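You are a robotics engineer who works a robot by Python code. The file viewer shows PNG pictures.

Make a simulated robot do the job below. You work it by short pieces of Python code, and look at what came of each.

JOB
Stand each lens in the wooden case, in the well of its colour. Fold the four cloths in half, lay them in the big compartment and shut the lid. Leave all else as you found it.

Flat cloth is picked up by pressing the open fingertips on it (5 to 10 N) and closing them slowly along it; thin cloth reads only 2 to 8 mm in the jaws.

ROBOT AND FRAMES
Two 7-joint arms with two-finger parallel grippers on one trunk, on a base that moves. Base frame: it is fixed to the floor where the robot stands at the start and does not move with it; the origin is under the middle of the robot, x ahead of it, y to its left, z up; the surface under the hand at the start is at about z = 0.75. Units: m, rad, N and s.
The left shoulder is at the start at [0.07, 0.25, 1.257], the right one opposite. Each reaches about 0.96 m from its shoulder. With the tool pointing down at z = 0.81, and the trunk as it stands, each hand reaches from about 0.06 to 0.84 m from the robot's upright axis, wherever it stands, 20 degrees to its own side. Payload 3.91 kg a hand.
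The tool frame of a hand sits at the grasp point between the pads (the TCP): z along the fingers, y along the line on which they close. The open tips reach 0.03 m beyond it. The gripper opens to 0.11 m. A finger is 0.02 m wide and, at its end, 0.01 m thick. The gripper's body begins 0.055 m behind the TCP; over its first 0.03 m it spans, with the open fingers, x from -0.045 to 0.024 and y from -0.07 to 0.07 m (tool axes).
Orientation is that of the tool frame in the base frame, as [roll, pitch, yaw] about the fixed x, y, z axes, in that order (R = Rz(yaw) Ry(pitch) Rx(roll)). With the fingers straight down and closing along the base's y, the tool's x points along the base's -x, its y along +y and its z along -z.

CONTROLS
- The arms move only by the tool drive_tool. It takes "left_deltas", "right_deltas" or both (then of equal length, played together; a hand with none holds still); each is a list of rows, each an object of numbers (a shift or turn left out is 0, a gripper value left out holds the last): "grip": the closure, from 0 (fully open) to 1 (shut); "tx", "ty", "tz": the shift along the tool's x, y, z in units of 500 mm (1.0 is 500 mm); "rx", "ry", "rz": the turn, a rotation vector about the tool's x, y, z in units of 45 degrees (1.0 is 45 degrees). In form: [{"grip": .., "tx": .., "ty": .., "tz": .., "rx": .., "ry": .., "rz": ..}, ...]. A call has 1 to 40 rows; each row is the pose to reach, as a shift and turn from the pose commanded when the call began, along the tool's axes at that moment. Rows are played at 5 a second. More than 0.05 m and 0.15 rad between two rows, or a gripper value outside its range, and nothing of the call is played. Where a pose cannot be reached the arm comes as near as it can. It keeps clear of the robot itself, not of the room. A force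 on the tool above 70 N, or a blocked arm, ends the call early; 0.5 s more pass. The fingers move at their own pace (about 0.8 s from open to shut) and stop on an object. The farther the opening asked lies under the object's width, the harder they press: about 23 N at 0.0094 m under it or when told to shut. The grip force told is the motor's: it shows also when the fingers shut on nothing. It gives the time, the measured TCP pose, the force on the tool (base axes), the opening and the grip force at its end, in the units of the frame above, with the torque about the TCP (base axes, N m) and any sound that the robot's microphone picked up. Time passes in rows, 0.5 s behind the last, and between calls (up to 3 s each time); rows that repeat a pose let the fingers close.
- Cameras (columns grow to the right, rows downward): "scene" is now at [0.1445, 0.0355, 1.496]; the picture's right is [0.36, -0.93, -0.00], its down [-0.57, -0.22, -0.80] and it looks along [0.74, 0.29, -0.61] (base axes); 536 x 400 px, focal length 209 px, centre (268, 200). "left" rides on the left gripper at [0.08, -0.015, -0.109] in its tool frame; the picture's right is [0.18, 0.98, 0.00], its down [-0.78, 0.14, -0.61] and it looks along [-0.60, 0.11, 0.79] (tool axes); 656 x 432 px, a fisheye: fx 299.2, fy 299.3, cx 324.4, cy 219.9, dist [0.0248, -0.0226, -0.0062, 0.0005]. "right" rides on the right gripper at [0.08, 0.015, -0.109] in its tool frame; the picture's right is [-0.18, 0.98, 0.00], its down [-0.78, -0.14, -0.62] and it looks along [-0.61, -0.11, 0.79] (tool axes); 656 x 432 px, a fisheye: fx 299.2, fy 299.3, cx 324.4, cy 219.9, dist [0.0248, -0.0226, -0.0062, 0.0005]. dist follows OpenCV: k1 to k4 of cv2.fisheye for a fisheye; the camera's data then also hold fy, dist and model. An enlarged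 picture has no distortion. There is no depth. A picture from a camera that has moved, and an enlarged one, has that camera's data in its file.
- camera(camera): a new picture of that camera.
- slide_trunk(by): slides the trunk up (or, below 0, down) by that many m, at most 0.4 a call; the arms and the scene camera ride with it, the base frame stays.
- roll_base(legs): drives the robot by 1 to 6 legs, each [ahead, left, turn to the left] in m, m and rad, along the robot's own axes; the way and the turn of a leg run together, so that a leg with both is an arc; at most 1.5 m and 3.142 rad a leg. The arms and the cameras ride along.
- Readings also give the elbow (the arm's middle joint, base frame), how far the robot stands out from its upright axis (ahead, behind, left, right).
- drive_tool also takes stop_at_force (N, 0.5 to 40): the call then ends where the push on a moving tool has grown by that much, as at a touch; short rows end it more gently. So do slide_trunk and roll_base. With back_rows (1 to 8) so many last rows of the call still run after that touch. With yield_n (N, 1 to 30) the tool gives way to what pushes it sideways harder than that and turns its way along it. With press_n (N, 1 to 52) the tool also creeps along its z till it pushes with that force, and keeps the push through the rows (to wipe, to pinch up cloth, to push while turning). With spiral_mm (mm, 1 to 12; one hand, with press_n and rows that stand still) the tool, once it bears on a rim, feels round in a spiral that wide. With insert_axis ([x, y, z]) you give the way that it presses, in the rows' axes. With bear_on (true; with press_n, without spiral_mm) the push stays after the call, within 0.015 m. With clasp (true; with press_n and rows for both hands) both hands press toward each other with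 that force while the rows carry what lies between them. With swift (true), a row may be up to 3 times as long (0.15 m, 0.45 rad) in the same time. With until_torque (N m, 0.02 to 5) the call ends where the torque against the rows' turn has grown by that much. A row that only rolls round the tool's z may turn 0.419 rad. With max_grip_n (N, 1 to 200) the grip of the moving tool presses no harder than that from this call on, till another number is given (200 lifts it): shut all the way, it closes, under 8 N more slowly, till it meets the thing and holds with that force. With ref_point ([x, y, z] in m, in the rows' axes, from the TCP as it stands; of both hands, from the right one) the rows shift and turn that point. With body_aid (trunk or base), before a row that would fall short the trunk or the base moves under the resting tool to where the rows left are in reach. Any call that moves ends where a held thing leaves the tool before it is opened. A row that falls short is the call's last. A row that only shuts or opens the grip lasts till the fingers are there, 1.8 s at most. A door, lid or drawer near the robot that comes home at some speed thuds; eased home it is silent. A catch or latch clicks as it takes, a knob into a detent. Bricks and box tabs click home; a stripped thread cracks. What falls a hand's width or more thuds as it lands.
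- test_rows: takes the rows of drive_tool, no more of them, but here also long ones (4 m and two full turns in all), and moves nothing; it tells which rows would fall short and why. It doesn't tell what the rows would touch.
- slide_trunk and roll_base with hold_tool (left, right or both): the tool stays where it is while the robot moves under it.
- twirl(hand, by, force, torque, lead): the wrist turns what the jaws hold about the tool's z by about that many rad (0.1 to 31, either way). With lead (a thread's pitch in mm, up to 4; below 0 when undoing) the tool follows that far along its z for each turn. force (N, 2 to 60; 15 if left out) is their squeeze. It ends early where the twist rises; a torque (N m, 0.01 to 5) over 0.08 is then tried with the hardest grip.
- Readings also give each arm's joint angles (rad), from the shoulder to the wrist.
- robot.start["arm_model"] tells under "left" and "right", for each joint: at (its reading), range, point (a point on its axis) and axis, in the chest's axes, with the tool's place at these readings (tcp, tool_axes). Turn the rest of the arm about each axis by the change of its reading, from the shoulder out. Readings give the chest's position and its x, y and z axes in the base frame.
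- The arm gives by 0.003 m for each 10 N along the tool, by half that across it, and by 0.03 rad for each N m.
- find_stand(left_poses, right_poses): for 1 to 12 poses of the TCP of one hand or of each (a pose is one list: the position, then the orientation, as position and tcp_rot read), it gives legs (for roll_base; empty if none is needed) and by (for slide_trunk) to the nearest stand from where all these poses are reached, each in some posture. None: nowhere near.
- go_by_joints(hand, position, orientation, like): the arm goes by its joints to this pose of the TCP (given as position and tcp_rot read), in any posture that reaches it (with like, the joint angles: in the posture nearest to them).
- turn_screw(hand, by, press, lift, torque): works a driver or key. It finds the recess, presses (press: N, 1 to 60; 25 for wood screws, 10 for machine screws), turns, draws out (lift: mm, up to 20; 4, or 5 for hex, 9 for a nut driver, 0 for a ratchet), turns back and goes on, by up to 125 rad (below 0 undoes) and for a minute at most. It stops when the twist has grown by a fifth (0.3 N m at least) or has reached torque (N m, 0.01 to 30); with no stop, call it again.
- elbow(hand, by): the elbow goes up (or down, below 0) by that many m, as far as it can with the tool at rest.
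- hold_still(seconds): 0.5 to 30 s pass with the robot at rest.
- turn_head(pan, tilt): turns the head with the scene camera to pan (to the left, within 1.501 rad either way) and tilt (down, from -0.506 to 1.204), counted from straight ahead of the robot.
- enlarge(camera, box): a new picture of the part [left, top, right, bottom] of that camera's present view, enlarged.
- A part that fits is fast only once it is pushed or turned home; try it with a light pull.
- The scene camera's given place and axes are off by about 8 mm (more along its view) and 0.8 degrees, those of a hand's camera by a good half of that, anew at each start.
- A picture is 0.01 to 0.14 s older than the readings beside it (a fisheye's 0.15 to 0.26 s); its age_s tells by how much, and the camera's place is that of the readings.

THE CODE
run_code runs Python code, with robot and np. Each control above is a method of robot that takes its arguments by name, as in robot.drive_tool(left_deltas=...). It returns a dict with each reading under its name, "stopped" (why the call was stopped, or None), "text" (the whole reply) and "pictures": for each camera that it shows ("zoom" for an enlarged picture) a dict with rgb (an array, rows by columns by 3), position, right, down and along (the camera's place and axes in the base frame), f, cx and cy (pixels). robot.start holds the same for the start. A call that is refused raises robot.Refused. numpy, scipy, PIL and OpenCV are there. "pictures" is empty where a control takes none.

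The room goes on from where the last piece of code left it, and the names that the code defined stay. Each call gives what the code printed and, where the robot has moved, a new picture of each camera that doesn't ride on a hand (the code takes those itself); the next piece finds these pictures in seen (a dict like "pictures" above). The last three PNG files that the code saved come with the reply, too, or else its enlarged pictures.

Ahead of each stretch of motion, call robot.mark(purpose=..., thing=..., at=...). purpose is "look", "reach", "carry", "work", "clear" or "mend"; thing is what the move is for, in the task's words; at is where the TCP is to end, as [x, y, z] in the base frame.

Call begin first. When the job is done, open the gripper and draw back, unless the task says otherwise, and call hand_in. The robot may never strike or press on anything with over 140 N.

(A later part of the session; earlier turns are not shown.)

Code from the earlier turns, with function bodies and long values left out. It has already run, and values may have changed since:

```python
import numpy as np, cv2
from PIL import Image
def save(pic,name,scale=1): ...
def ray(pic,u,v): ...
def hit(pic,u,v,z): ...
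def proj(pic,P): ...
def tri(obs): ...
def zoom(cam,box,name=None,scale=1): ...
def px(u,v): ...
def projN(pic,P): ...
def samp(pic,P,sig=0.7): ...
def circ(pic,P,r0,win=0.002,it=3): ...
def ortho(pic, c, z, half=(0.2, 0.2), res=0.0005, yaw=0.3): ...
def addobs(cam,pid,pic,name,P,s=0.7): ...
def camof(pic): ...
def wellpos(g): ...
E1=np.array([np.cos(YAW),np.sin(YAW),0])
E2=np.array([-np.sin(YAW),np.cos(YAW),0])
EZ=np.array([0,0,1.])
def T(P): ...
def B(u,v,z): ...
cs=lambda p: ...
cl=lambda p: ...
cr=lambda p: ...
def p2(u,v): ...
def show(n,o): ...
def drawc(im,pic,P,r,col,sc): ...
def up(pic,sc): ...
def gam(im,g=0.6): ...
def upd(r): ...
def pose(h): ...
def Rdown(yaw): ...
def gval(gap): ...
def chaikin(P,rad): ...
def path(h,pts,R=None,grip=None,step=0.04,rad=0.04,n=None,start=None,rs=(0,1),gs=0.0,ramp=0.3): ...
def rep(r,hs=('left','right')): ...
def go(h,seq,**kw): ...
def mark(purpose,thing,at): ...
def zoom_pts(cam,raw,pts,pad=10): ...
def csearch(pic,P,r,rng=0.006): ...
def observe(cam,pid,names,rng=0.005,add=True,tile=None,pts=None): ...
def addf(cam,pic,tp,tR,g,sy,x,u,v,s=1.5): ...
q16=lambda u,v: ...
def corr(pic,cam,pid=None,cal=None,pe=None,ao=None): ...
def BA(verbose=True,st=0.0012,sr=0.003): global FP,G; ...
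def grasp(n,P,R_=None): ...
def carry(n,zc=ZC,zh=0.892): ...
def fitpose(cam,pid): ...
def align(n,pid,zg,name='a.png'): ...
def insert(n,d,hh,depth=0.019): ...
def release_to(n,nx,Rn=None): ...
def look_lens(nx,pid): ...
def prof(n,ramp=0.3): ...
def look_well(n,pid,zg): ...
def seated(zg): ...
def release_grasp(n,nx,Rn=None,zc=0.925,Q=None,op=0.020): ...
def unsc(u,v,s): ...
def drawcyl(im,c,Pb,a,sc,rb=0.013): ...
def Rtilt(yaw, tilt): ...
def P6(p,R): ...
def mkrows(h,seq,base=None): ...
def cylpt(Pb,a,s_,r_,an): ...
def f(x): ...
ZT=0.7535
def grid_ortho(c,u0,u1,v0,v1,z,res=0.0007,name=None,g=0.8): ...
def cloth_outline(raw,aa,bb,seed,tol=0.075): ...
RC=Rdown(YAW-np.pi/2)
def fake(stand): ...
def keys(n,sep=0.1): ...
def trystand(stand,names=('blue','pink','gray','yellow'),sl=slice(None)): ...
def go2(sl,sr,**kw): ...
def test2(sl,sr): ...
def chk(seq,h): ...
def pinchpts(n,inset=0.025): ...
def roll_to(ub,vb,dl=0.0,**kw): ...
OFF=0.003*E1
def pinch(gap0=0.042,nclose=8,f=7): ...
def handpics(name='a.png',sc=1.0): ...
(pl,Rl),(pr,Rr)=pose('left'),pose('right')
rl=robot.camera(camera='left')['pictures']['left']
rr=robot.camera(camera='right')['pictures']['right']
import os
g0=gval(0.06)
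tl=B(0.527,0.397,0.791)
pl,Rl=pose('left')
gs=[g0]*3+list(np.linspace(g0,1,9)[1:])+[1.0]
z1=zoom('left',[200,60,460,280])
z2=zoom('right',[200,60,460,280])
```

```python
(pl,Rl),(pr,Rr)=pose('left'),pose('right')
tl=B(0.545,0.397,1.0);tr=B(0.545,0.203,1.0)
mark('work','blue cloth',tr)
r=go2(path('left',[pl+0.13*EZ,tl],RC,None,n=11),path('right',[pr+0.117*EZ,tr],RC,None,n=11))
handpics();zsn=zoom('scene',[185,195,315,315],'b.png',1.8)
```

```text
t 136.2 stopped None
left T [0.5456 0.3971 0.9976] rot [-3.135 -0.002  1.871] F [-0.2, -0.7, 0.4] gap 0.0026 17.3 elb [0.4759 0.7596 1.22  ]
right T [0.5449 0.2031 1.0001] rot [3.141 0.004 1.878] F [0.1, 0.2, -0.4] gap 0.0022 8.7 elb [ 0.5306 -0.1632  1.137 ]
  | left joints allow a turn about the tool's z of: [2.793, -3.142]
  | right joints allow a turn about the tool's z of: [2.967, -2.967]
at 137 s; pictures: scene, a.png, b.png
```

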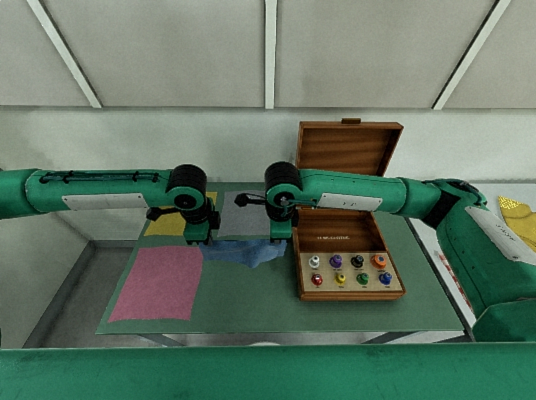

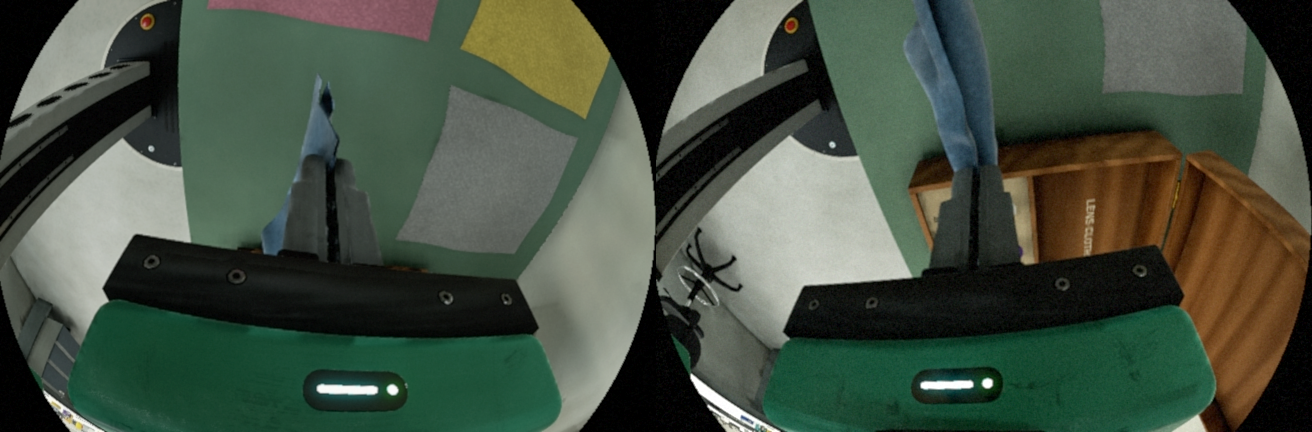

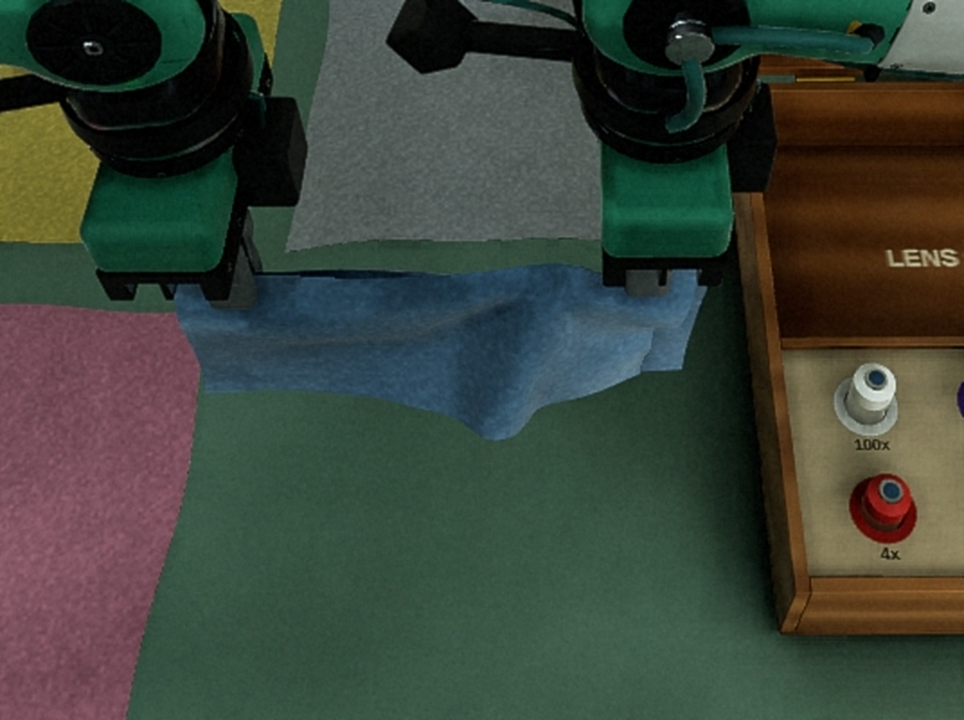

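```python
VC=-0.031
def pair(pts,sep,n=None,step=0.04,rad=0.04,ramp=0.25,gl=None,du=0.0):
    (pl,Rl),(pr,Rr)=pose('left'),pose('right');m=(pl+pr)/2;d0=(pl-pr)/2;d1=E2*sep/2+E1*du/2
    sq=path('right',pts,RC,None,n=n,step=step,rad=rad,start=(m,Rr),ramp=ramp);N=len(sq)
    sl=[];sr=[]
    for i,(q,R_,_) in enumerate(sq):
        a=min(1,(i+1)/(N*0.6));d=d0*(1-a)+d1*a
        sl.append((q+d,RC,gl));sr.append((q-d,RC,gl))
    return sl,sr
def lay(sep,zf=0.762,ue=0.627,hang=0.11):
    return pair([B(ue+0.112,VC,zf+hang+0.03+0.012),B(ue+0.022,VC,max(zf+0.023,0.786)+0.032),B(ue,VC,max(zf+0.021,0.786)+0.03)],sep,step=0.014,rad=0.015,ramp=0.15)
sl,sr=pair([B(0.675,0.27,1.005),B(0.69,VC,1.005),B(0.735,VC,0.945)],0.195,step=0.035,rad=0.06)
if test2(sl,sr):
    mark('carry','blue cloth',B(0.627,VC-0.0975,0.816))
    r=go2(sl,sr)
    handpics();zsn=zoom('scene',[270,160,420,290],'b.png',1.8)
```

```text
every row is in reach
t 141.5 stopped None
left T [0.7356 0.0668 0.946 ] rot [3.136 0.    1.873] F [0.0, -1.1, 0.7] gap 0.0026 17.0 elb [0.5648 0.3973 1.1891]
right T [ 0.7336 -0.1289  0.9439] rot [ 3.14  -0.007  1.869] F [-0.2, 0.9, 0.0] gap 0.0022 8.5 elb [ 0.4144 -0.3227  1.1661]
  | left joints allow a turn about the tool's z of: [2.443, -3.491]
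  | right joints allow a turn about the tool's z of: [4.014, -1.92]
at 142 s; pictures: scene, a.png, b.png
```

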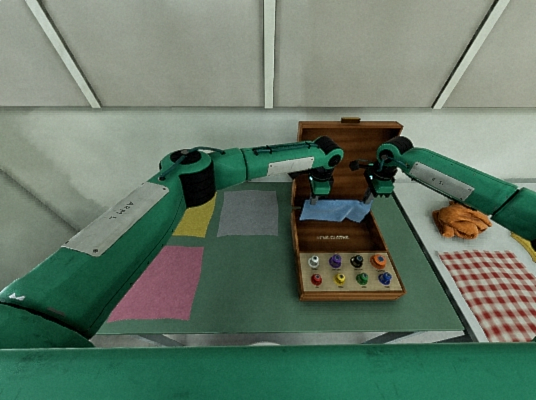

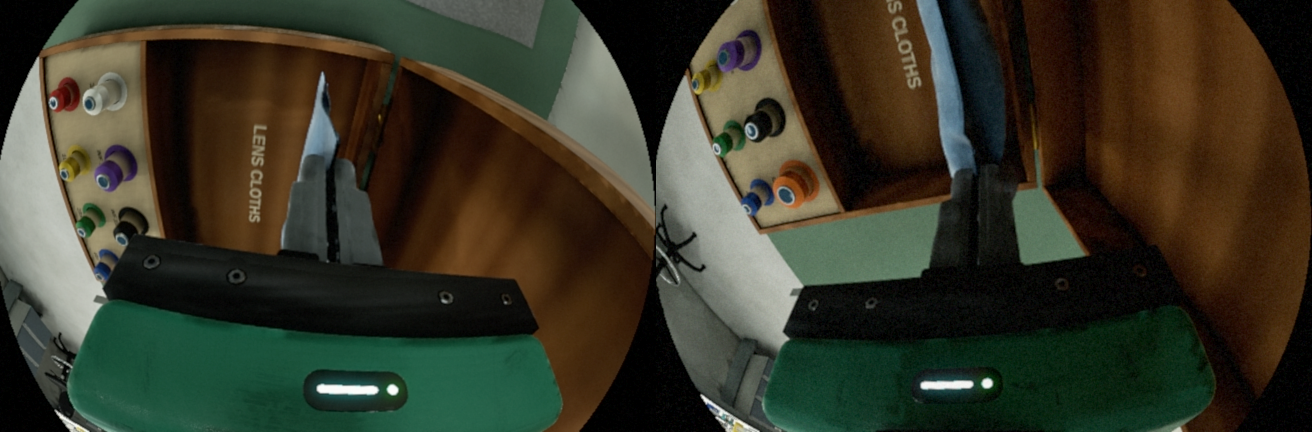

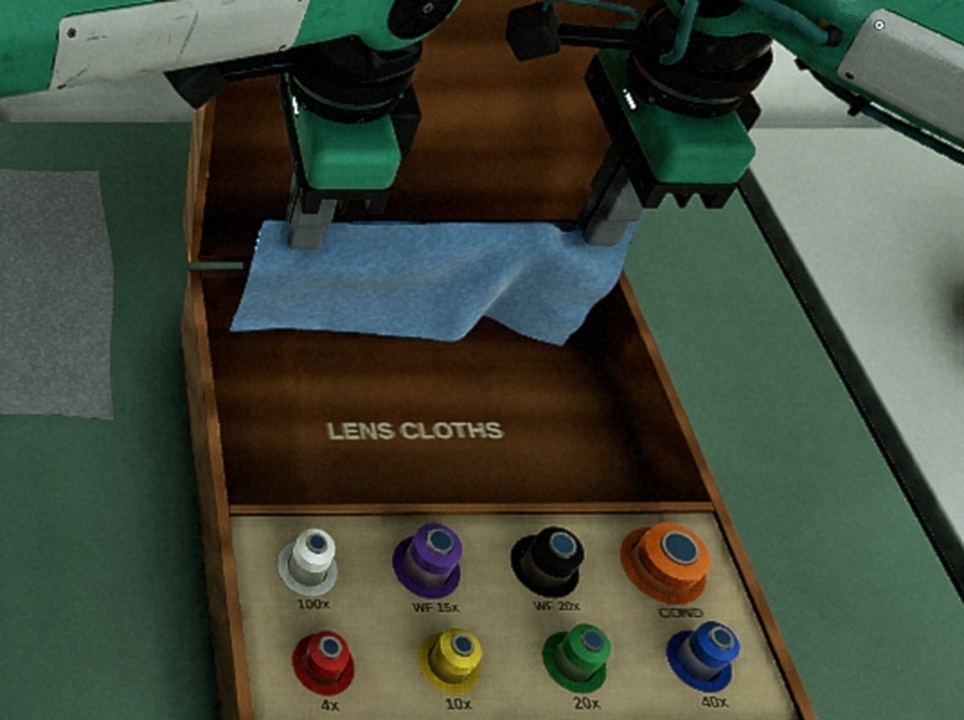

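```python
def hitu(c,u,v,u0):
    o,d=ray(c,u,v);return o+d*(u0-o@E1)/(d@E1)
c=corr(zsn,'scene')
for q in[(232,330),(263,222),(460,341),(565,345),(637,222),(450,222),(305,247)]: print(q,T(hitu(c,*unsc(*q,1.8),0.735)))
z1=zoom('left',[260,50,400,190]);z2=zoom('right',[230,0,400,190])
Image.fromarray(gam(np.hstack([z1['rgb'],z2['rgb']]).astype(np.uint8),0.6)).save('a.png')
```

```text
(232, 330) [0.735  0.0986 0.8059]
(263, 222) [0.735  0.0931 0.9242]
(460, 341) [ 0.735  -0.0709  0.7906]
(565, 345) [ 0.735  -0.1504  0.7848]
(637, 222) [ 0.735  -0.1503  0.9226]
(450, 222) [ 0.735  -0.0282  0.9234]
(305, 247) [0.735  0.0616 0.8989]
at 142 s; pictures: a.png
```

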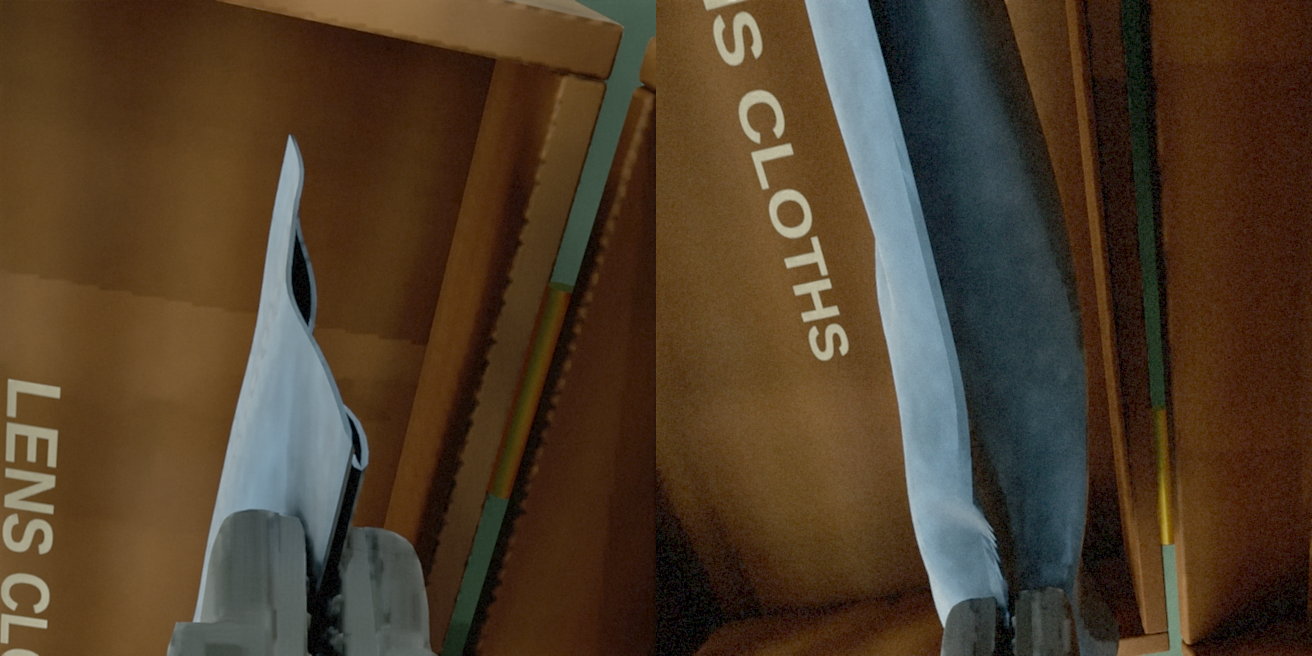

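```python
sl,sr=lay(0.194)
print(len(sl))
if test2(sl,sr):
    r=go2(sl,sr)
    handpics();zsn=zoom('scene',[270,160,420,290],'b.png',1.8)
```

```text
15
every row is in reach
t 145.5 stopped None
left T [0.6261 0.065  0.8163] rot [-3.14  -0.005  1.881] F [-0.1, -0.5, 0.7] gap 0.0026 16.7 elb [0.5476 0.4134 1.1131]
right T [ 0.6268 -0.1284  0.8158] rot [3.141 0.002 1.878] F [0.2, 0.4, 0.1] gap 0.0022 8.0 elb [ 0.3559 -0.3493  1.1349]
  | left joints allow a turn about the tool's z of: [2.793, -3.491]
  | right joints allow a turn about the tool's z of: [3.84, -2.094]
at 146 s; pictures: scene, a.png, b.png
```

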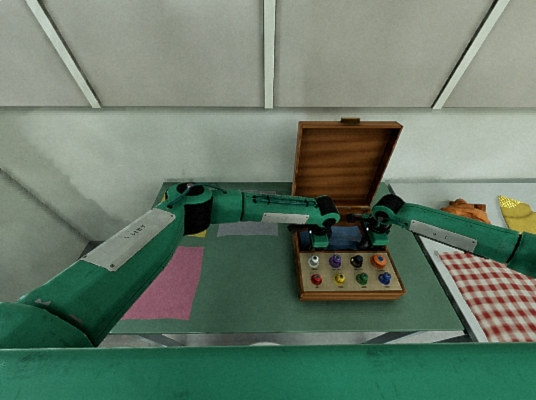

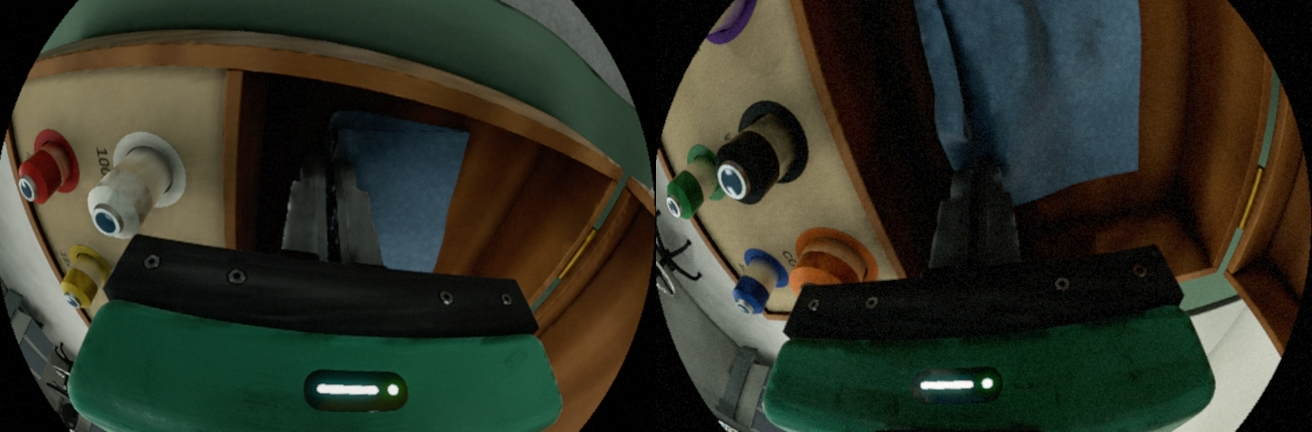

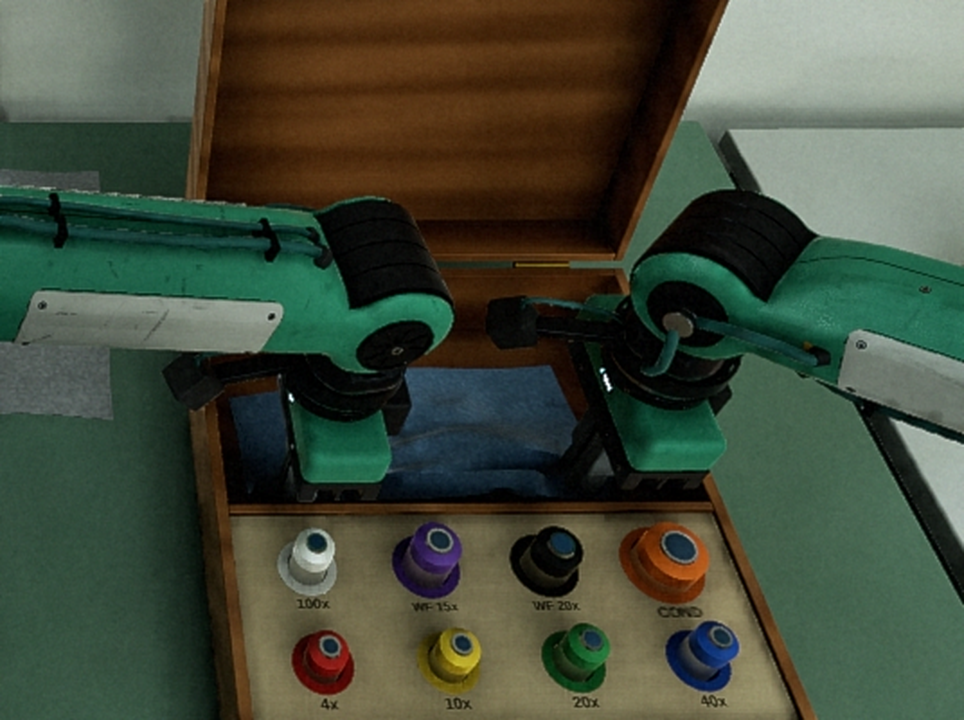

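```python
def pair_ortho(u0,u1,v0,v1,z,name='a.png',res=0.0006,g=0.55):
    rl=robot.camera(camera='left')['pictures']['left'];rr=robot.camera(camera='right')['pictures']['right']
    ims=[]
    for cam,pc in(('left',rl),('right',rr)):
        grid_ortho(corr(pc,cam),u0,u1,v0,v1,z,res=res,name=name,g=g);ims.append(np.array(Image.open(name)))
    Image.fromarray(np.hstack(ims)).save(name)
pair_ortho(0.56,0.79,-0.21,0.15,0.765,'c.png')
(pl,Rl),(pr,Rr)=pose('left'),pose('right');g1=gval(0.024)
sl,sr=pair([(pl+pr)/2+0.11*EZ],0.194,n=6,gl=g1)
mark('clear','blue cloth',sr[-1][0])
r=go2([(pl,Rl,g1)]*3+sl,[(pr,Rr,g1)]*3+sr)
pair_ortho(0.56,0.79,-0.21,0.15,0.765,'a.png');zsn=zoom('scene',[280,195,400,275],'b.png',1.8)
```

```text
t 148.0 stopped None
left T [0.6272 0.066  0.926 ] rot [-3.136  0.002  1.871] F [-0.4, -0.3, 0.2] gap 0.0238 0.0 elb [0.5688 0.4307 1.1751]
right T [ 0.6265 -0.1289  0.9261] rot [-3.14   0.     1.869] F [0.1, 0.0, -0.2] gap 0.0242 0.1 elb [ 0.3444 -0.3658  1.1739]
  | left joints allow a turn about the tool's z of: [2.793, -3.142]
  | right joints allow a turn about the tool's z of: [3.84, -2.094]
at 148 s; pictures: scene, c.png, a.png, b.png
```

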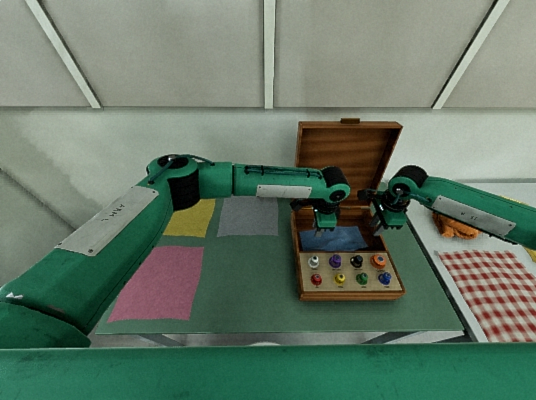

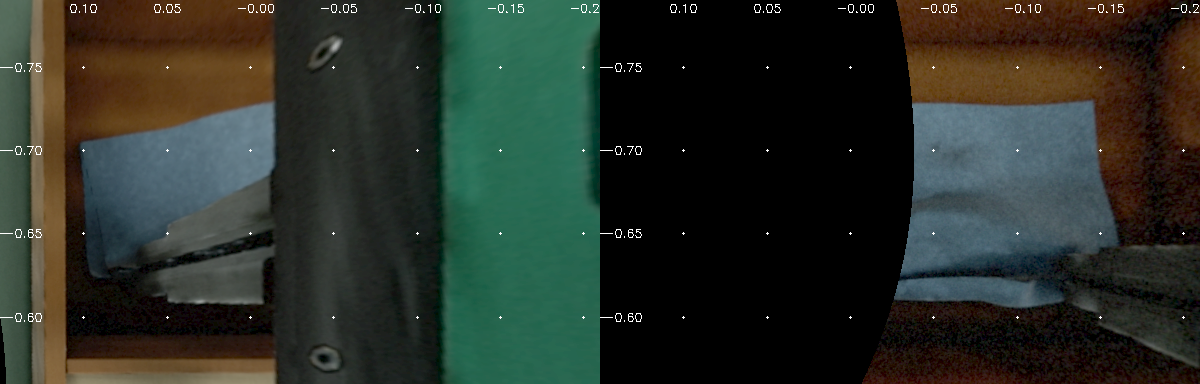

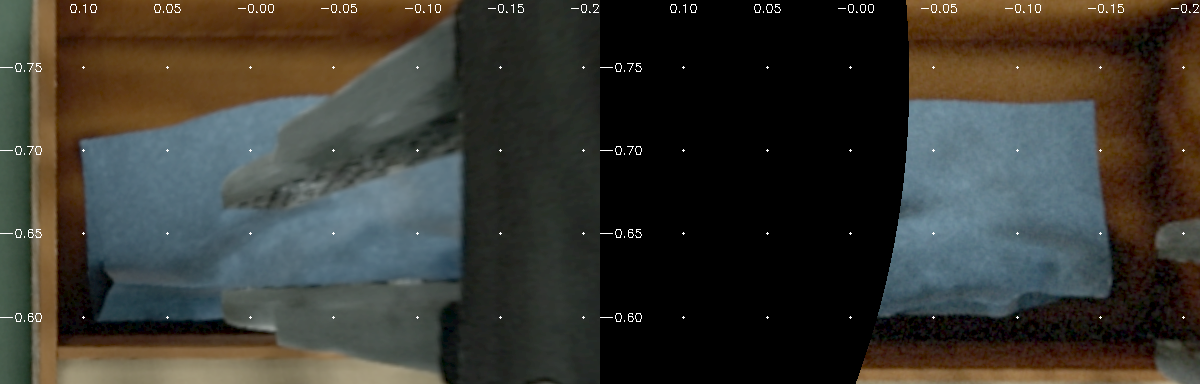

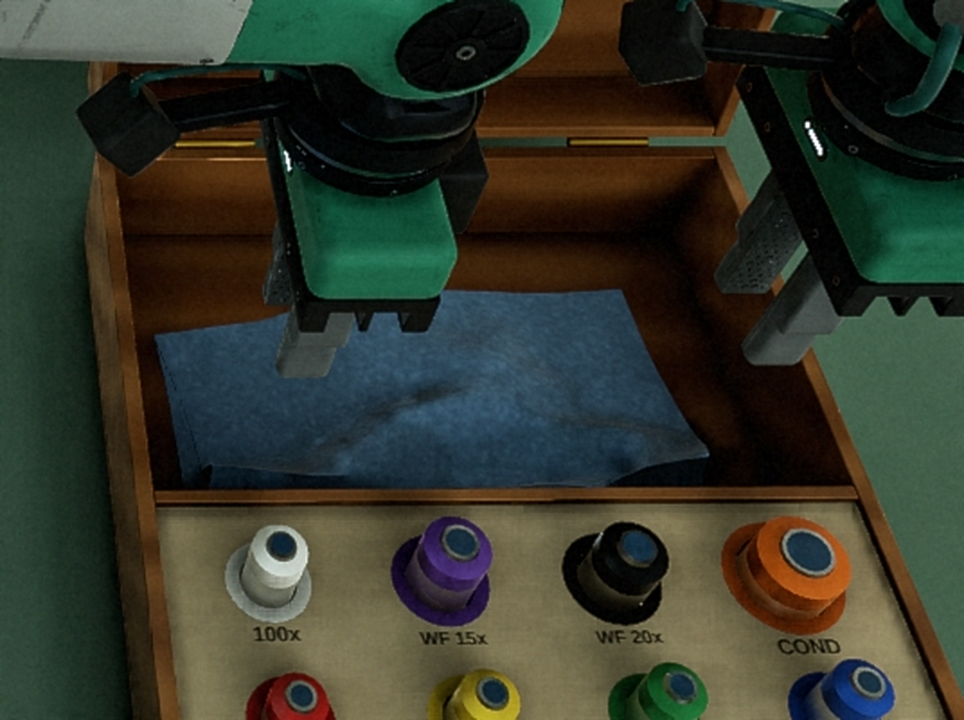

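```python
z1=zoom('left',[230,20,450,190]);z2=zoom('right',[250,10,470,190])
Image.fromarray(gam(np.hstack([z1['rgb'],z2['rgb']]).astype(np.uint8),0.5)).save('a.png')
zsn=zoom('scene',[295,215,375,260]);Image.fromarray(gam(up(zsn,2.2),0.5)).save('b.png')
```

```text
at 148 s; pictures: a.png, b.png
```

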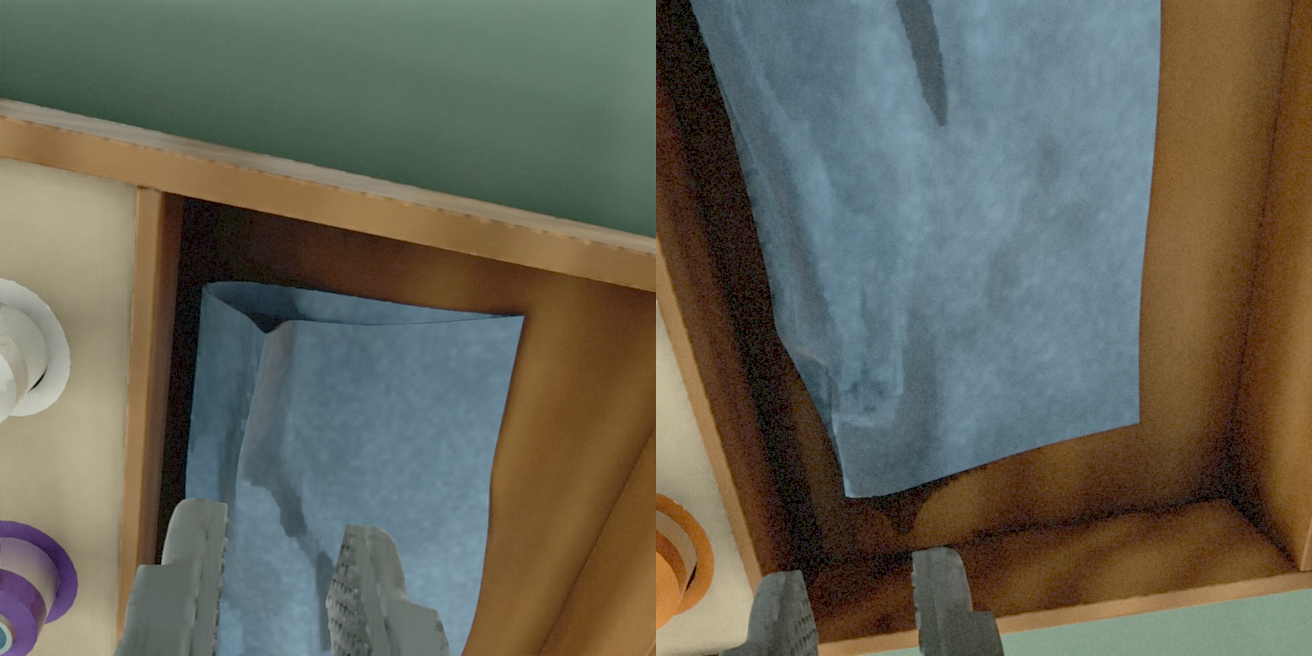

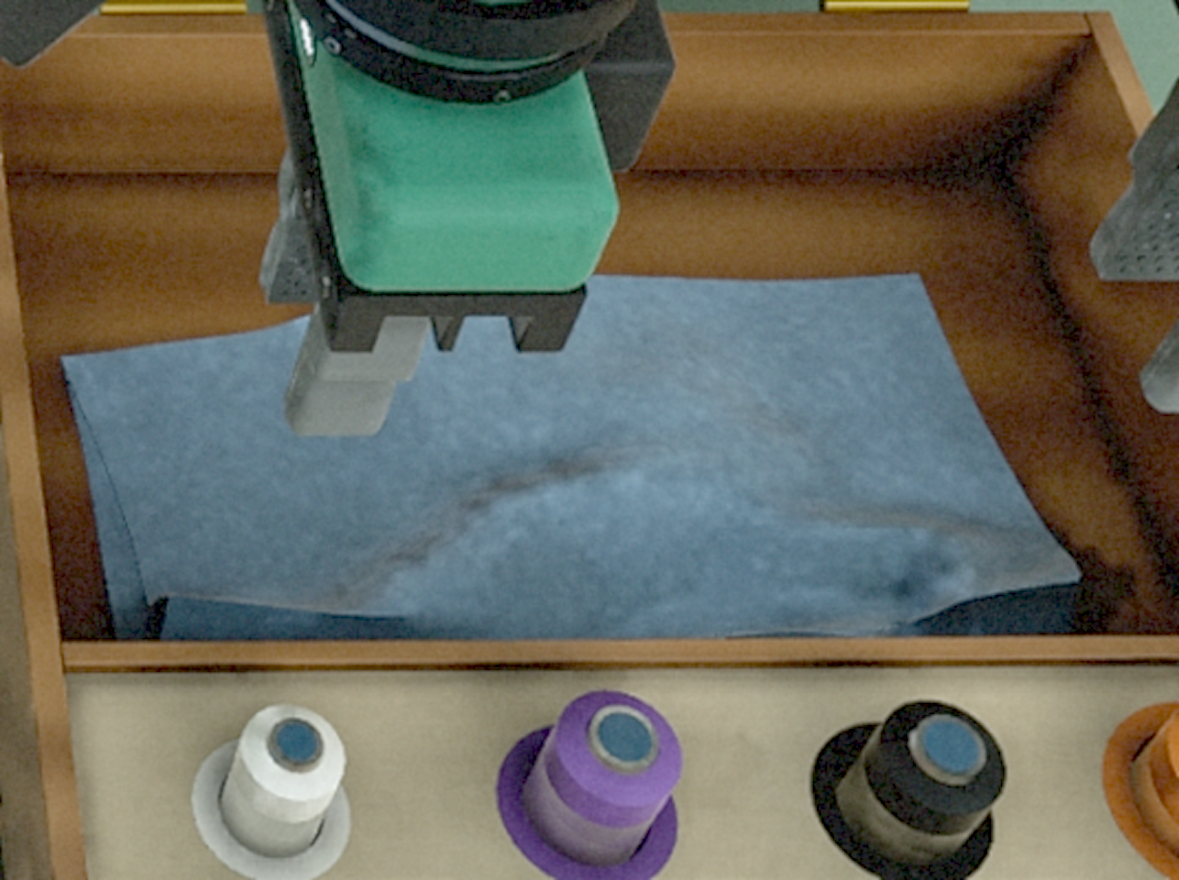

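```python
G6=gval(0.06)
def approach(n,via,zend=0.789):
    PL,PR=pinchpts(n,0.028);tl=PL+OFF+0.002*E2+(zend+0.001)*EZ;tr=PR+OFF+(zend-0.001)*EZ;m=(tl+tr)/2;d=T(tl-tr)
    sl,sr=pair(via+[m+0.1*EZ,m],d[1],du=d[0],step=0.045,rad=0.08,gl=G6,ramp=0.2)
    sl=[(a+0.001*EZ,b,c) for a,b,c in sl];sr=[(a-0.001*EZ,b,c) for a,b,c in sr]
    return sl,sr
sl,sr=approach('pink',[B(0.58,0.25,0.93)]);print(len(sl))
if test2(sl,sr):
    mark('reach','pink cloth',sr[-1][0]);r=go2(sl,sr)
    pair_ortho(0.37,0.68,0.44,0.76,ZT+0.001,'a.png',g=0.8)
    zsn=zoom('scene',[290,205,390,265]);Image.fromarray(gam(up(zsn,2),0.6)).save('b.png')
```

```text
20
every row is in reach
t 153.0 stopped None
left T [0.5234 0.6915 0.7869] rot [3.139 0.007 1.873] F [-0.4, -0.3, 0.8] gap 0.0596 0.0 elb [0.2912 0.8729 1.207 ]
right T [0.5232 0.4953 0.7882] rot [-3.14   0.     1.878] F [0.0, 0.0, 0.1] gap 0.0603 0.1 elb [0.4855 0.1285 1.036 ]
  | left joints allow a turn about the tool's z of: [2.094, -3.84]
  | right joints allow a turn about the tool's z of: [0.873, -2.967]
at 153 s; pictures: scene, a.png, b.png
```

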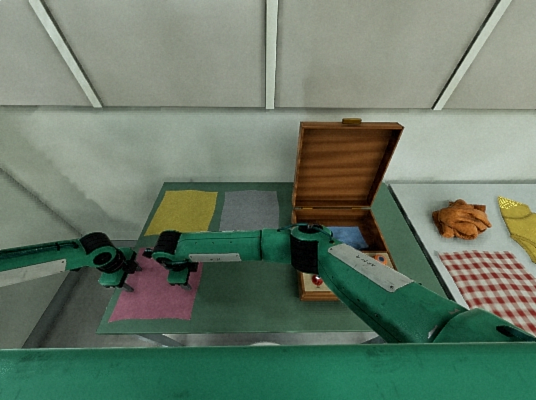

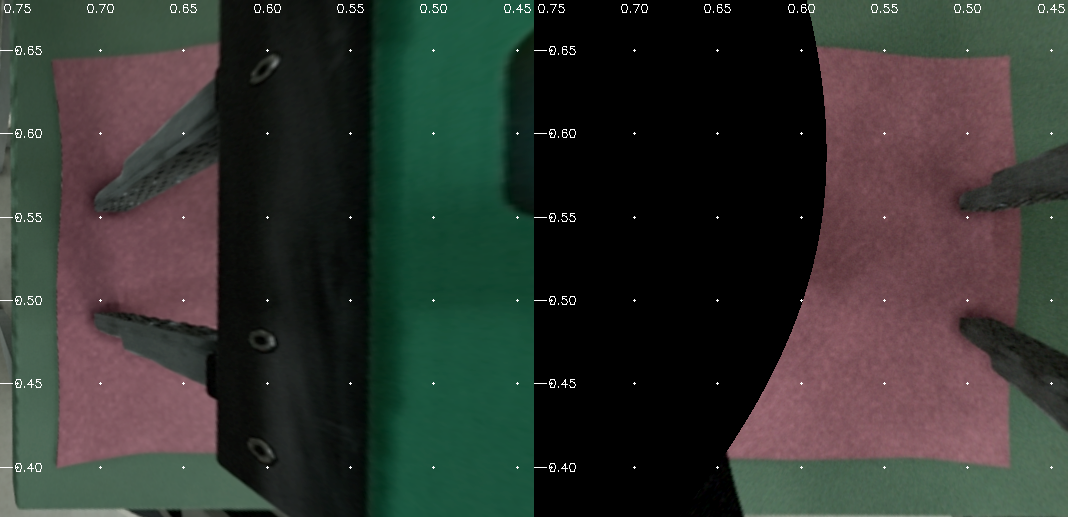

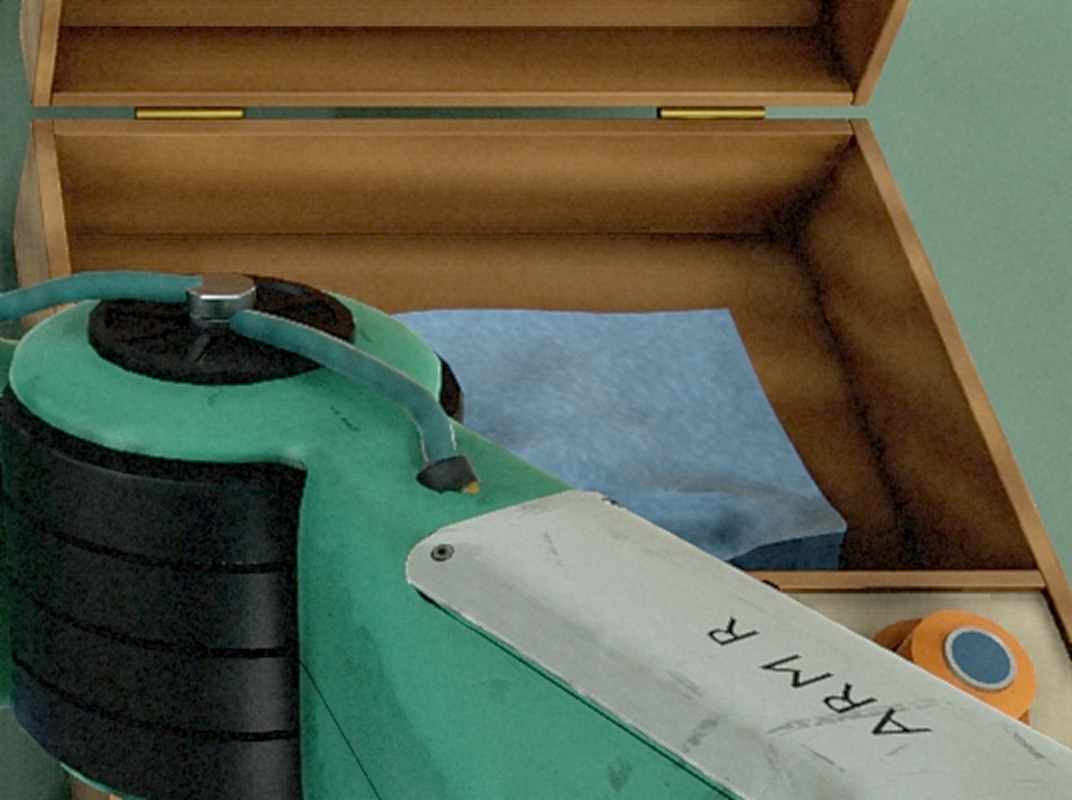

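```python
def pinch(gap0=0.06,nclose=8,f=7):
    (pl,Rl),(pr,Rr)=pose('left'),pose('right');g0=gval(gap0)
    gs=[g0]*3+list(np.linspace(g0,1,nclose+1)[1:])+[1.0]
    return go2([(pl,Rl,float(g)) for g in gs],[(pr,Rr,float(g)) for g in gs],press_n=f)
def tips(name='a.png'):
    z1=zoom('left',[200,60,460,280]);z2=zoom('right',[200,60,460,280])
    Image.fromarray(gam(np.hstack([z1['rgb'],z2['rgb']]).astype(np.uint8),0.6)).save(name)
mark('work','pink cloth',pose('right')[0])
r=pinch();tips();pair_ortho(0.37,0.68,0.44,0.76,ZT+0.001,'b.png',g=0.8)
```

```text
t 161.8 stopped None
left T [0.5232 0.691  0.7847] rot [3.138 0.009 1.871] F [0.1, -1.4, 6.3] gap 0.0 7.5 elb [0.2911 0.8719 1.205 ]
right T [0.523  0.4961 0.7812] rot [-3.14   0.005  1.882] F [-0.6, -0.8, 6.8] gap 0.0088 3.1 elb [0.4824 0.1318 1.0349]
  | left joints allow a turn about the tool's z of: [2.094, -3.84]
  | right joints allow a turn about the tool's z of: [0.698, -2.967]
at 162 s; pictures: scene, a.png, b.png
```

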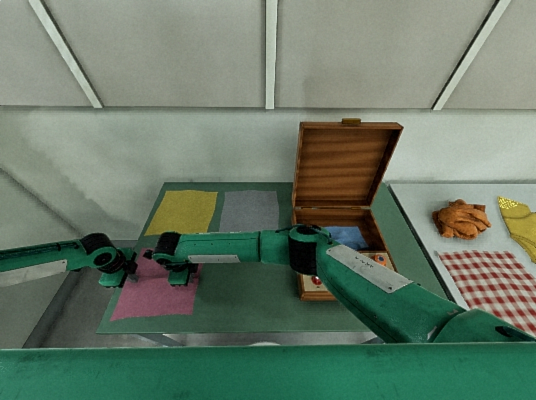

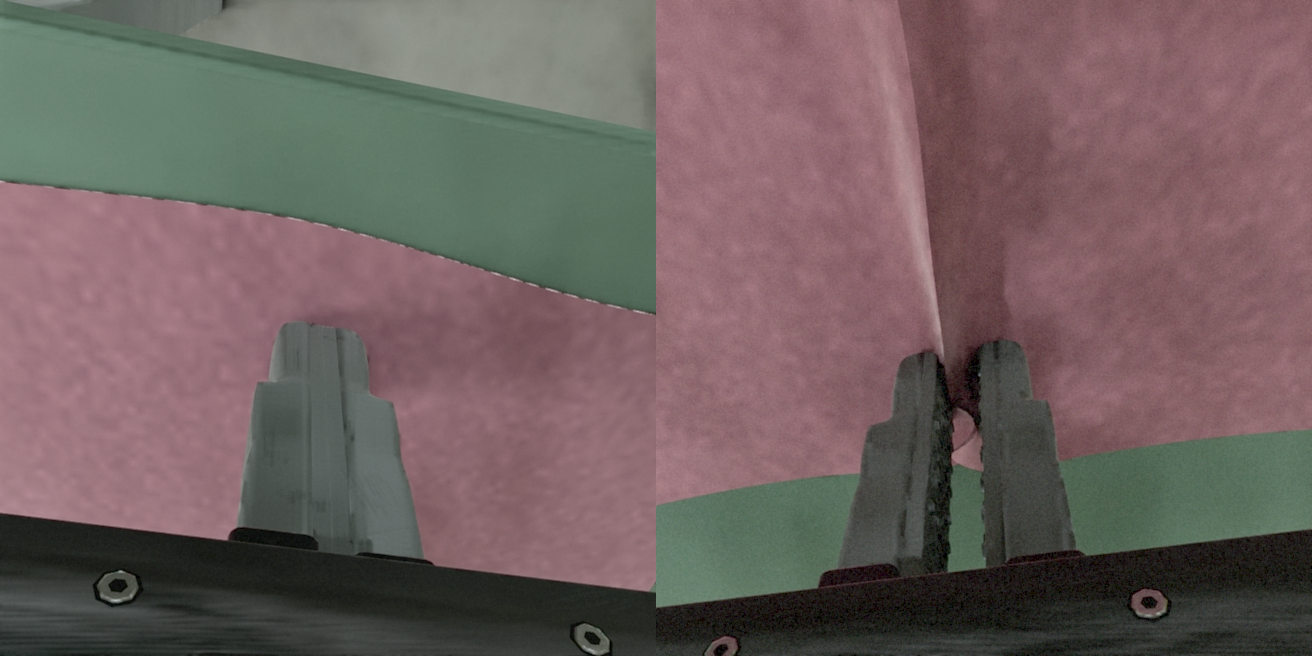

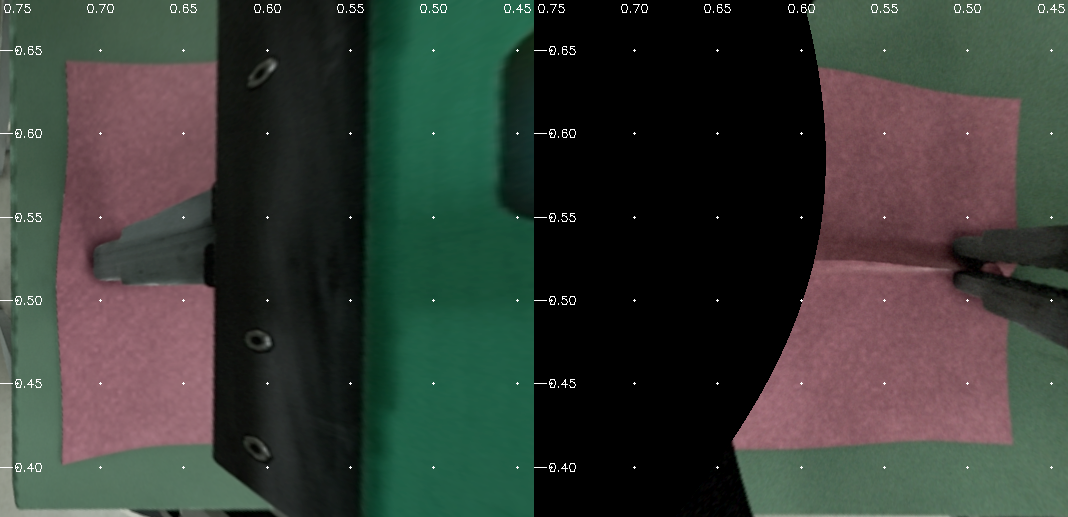

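```python
(pl,Rl),(pr,Rr)=pose('left'),pose('right')
mark('mend','pink cloth',pl)
gl=[1.0,G6,G6,G6,G6,G6];zl_=[0.008,0.012,0.014,0.014,0.012,0.008];zr_=[0,0,0.002,0.012,0.022,0.028]
r=go2([(pl+z*EZ,RC,g) for z,g in zip(zl_,gl)],[(pr+z*EZ,RC,1.0) for z in zr_])
tips();pair_ortho(0.37,0.68,0.44,0.76,ZT+0.001,'b.png',g=0.8)
```

```text
t 163.5 stopped None
left T [0.5223 0.691  0.7899] rot [ 3.14  -0.002  1.877] F [-0.3, -0.3, 0.6] gap 0.0598 0.0 elb [0.289  0.8726 1.2069]
right T [0.5237 0.4962 0.8064] rot [-3.14   0.     1.873] F [0.0, 0.4, 0.0] gap 0.0022 14.9 elb [0.4914 0.1268 1.0438]
  | left joints allow a turn about the tool's z of: [2.094, -3.84]
  | right joints allow a turn about the tool's z of: [1.047, -2.967]
at 163 s; pictures: scene, a.png, b.png
```

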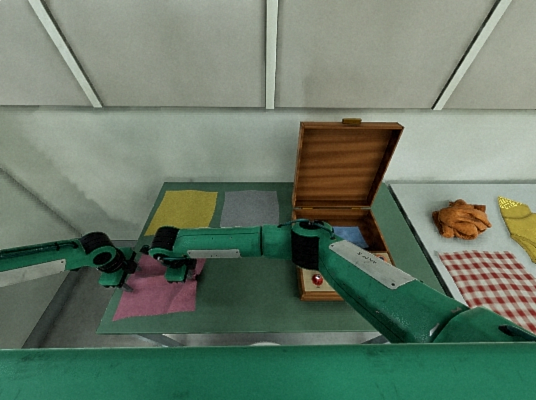

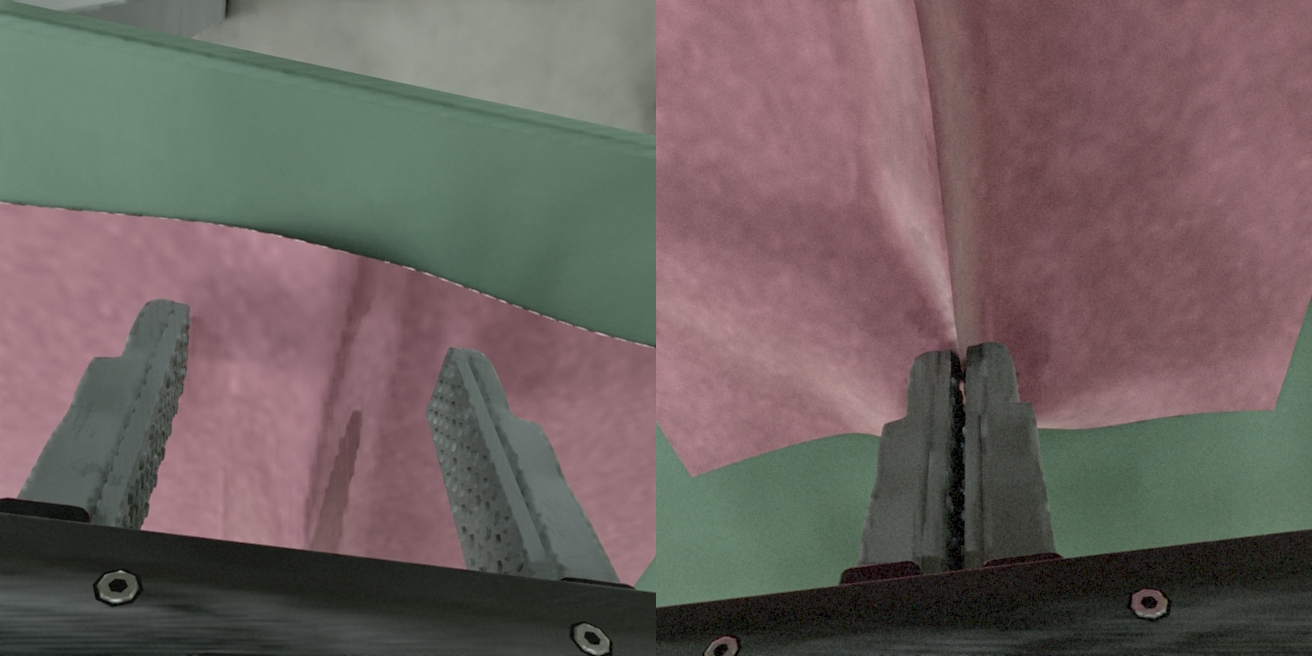

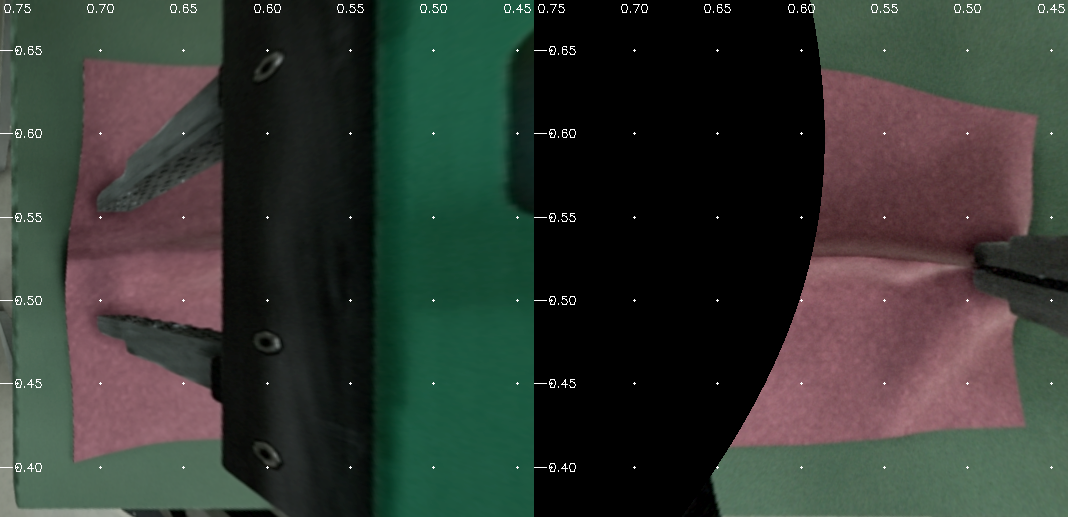

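```python
def pinch1(h,f=8.5,gap0=0.06):
    p,R_=pose(h);gs=[gval(gap0)]*3+[gval(x) for x in np.linspace(gap0,0.015,7)[1:]]+[1.0,1.0]
    return go(h,[(p,R_,float(g)) for g in gs],press_n=f)
mark('work','pink cloth',pose('left')[0])
r=pinch1('left');tips()
```

```text
t 167.2 stopped None
left T [0.5233 0.6909 0.7846] rot [ 3.135 -0.009  1.882] F [-0.5, 1.2, 8.9] gap 0.0022 23.0 elb [0.2917 0.8715 1.2039]
  | left joints allow a turn about the tool's z of: [2.269, -3.84]
at 167 s; pictures: scene, a.png
```

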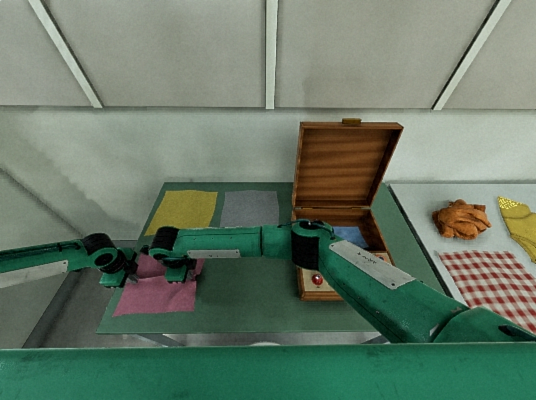

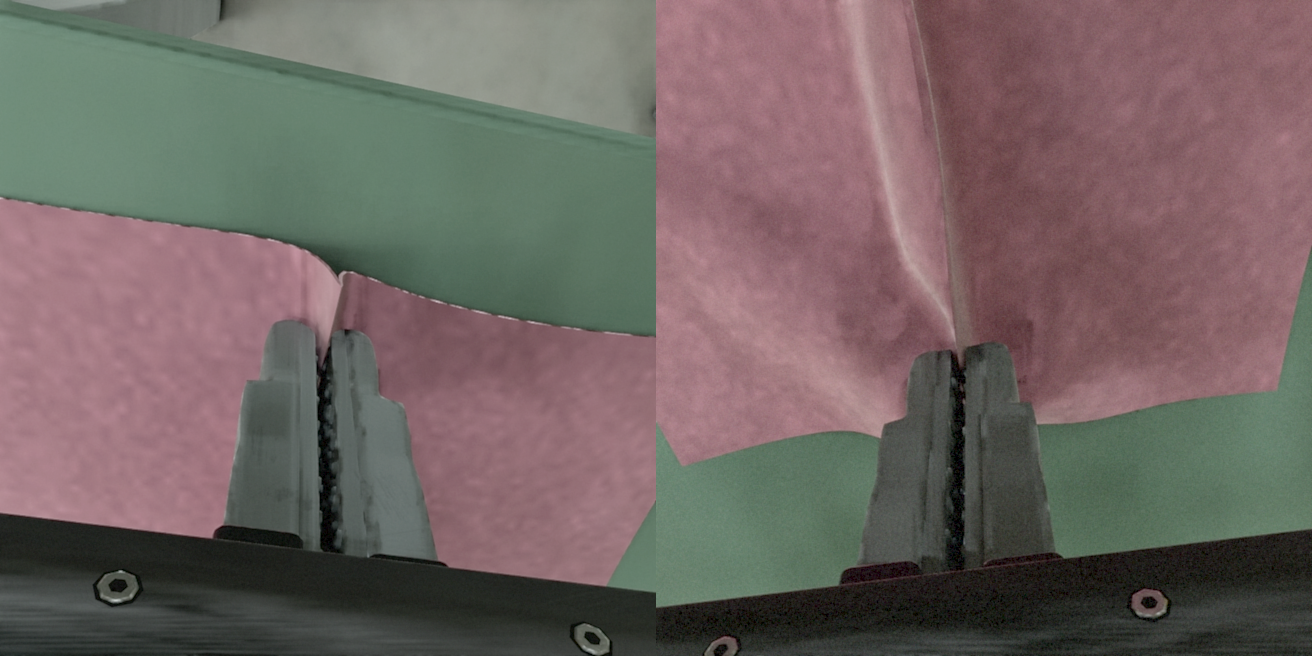

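```python
(pl,Rl),(pr,Rr)=pose('left'),pose('right');m=(pl+pr)/2
def pair(pts,sep,n=None,step=0.04,rad=0.04,ramp=0.25,gl=None,du=0.0,blend=0.6):
    (pl,Rl),(pr,Rr)=pose('left'),pose('right');m=(pl+pr)/2;d0=(pl-pr)/2;d1=E2*sep/2+E1*du/2
    sq=path('right',pts,RC,None,n=n,step=step,rad=rad,start=(m,Rr),ramp=ramp);N=len(sq)
    sl=[];sr=[]
    for i,(q,R_,_) in enumerate(sq):
        a=min(1,(i+1)/(N*blend));d=d0*(1-a)+d1*a
        sl.append((q+d,RC,gl));sr.append((q-d,RC,gl))
    return sl,sr
sl,sr=pair([[m[0],m[1],0.985],B(0.65,0.27,1.01),B(0.65,VC,1.01),B(0.622,VC,0.96)],0.195,step=0.038,rad=[0.07,0.08,0.04],gl=1.0,blend=0.15,ramp=0.18);print(len(sl))
if test2(sl,sr):
    mark('carry','pink cloth',B(0.727,VC-0.0975,0.82))
    r=go2(sl,sr)
    handpics();zsn=zoom('scene',[270,160,420,290],'b.png',1.8)
```

```text
27
every row is in reach
t 173.8 stopped None
left T [0.6199 0.0681 0.9595] rot [-3.136  0.005  1.869] F [-0.3, -1.2, 0.4] gap 0.0022 23.0 elb [0.5736 0.4364 1.2   ]
right T [ 0.619  -0.1294  0.9566] rot [ 3.138 -0.005  1.874] F [-0.2, 0.8, 0.0] gap 0.0022 14.5 elb [ 0.3355 -0.3713  1.1781]
  | left joints allow a turn about the tool's z of: [2.793, -3.142]
  | right joints allow a turn about the tool's z of: [3.84, -2.094]
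at 174 s; pictures: scene, a.png, b.png
```

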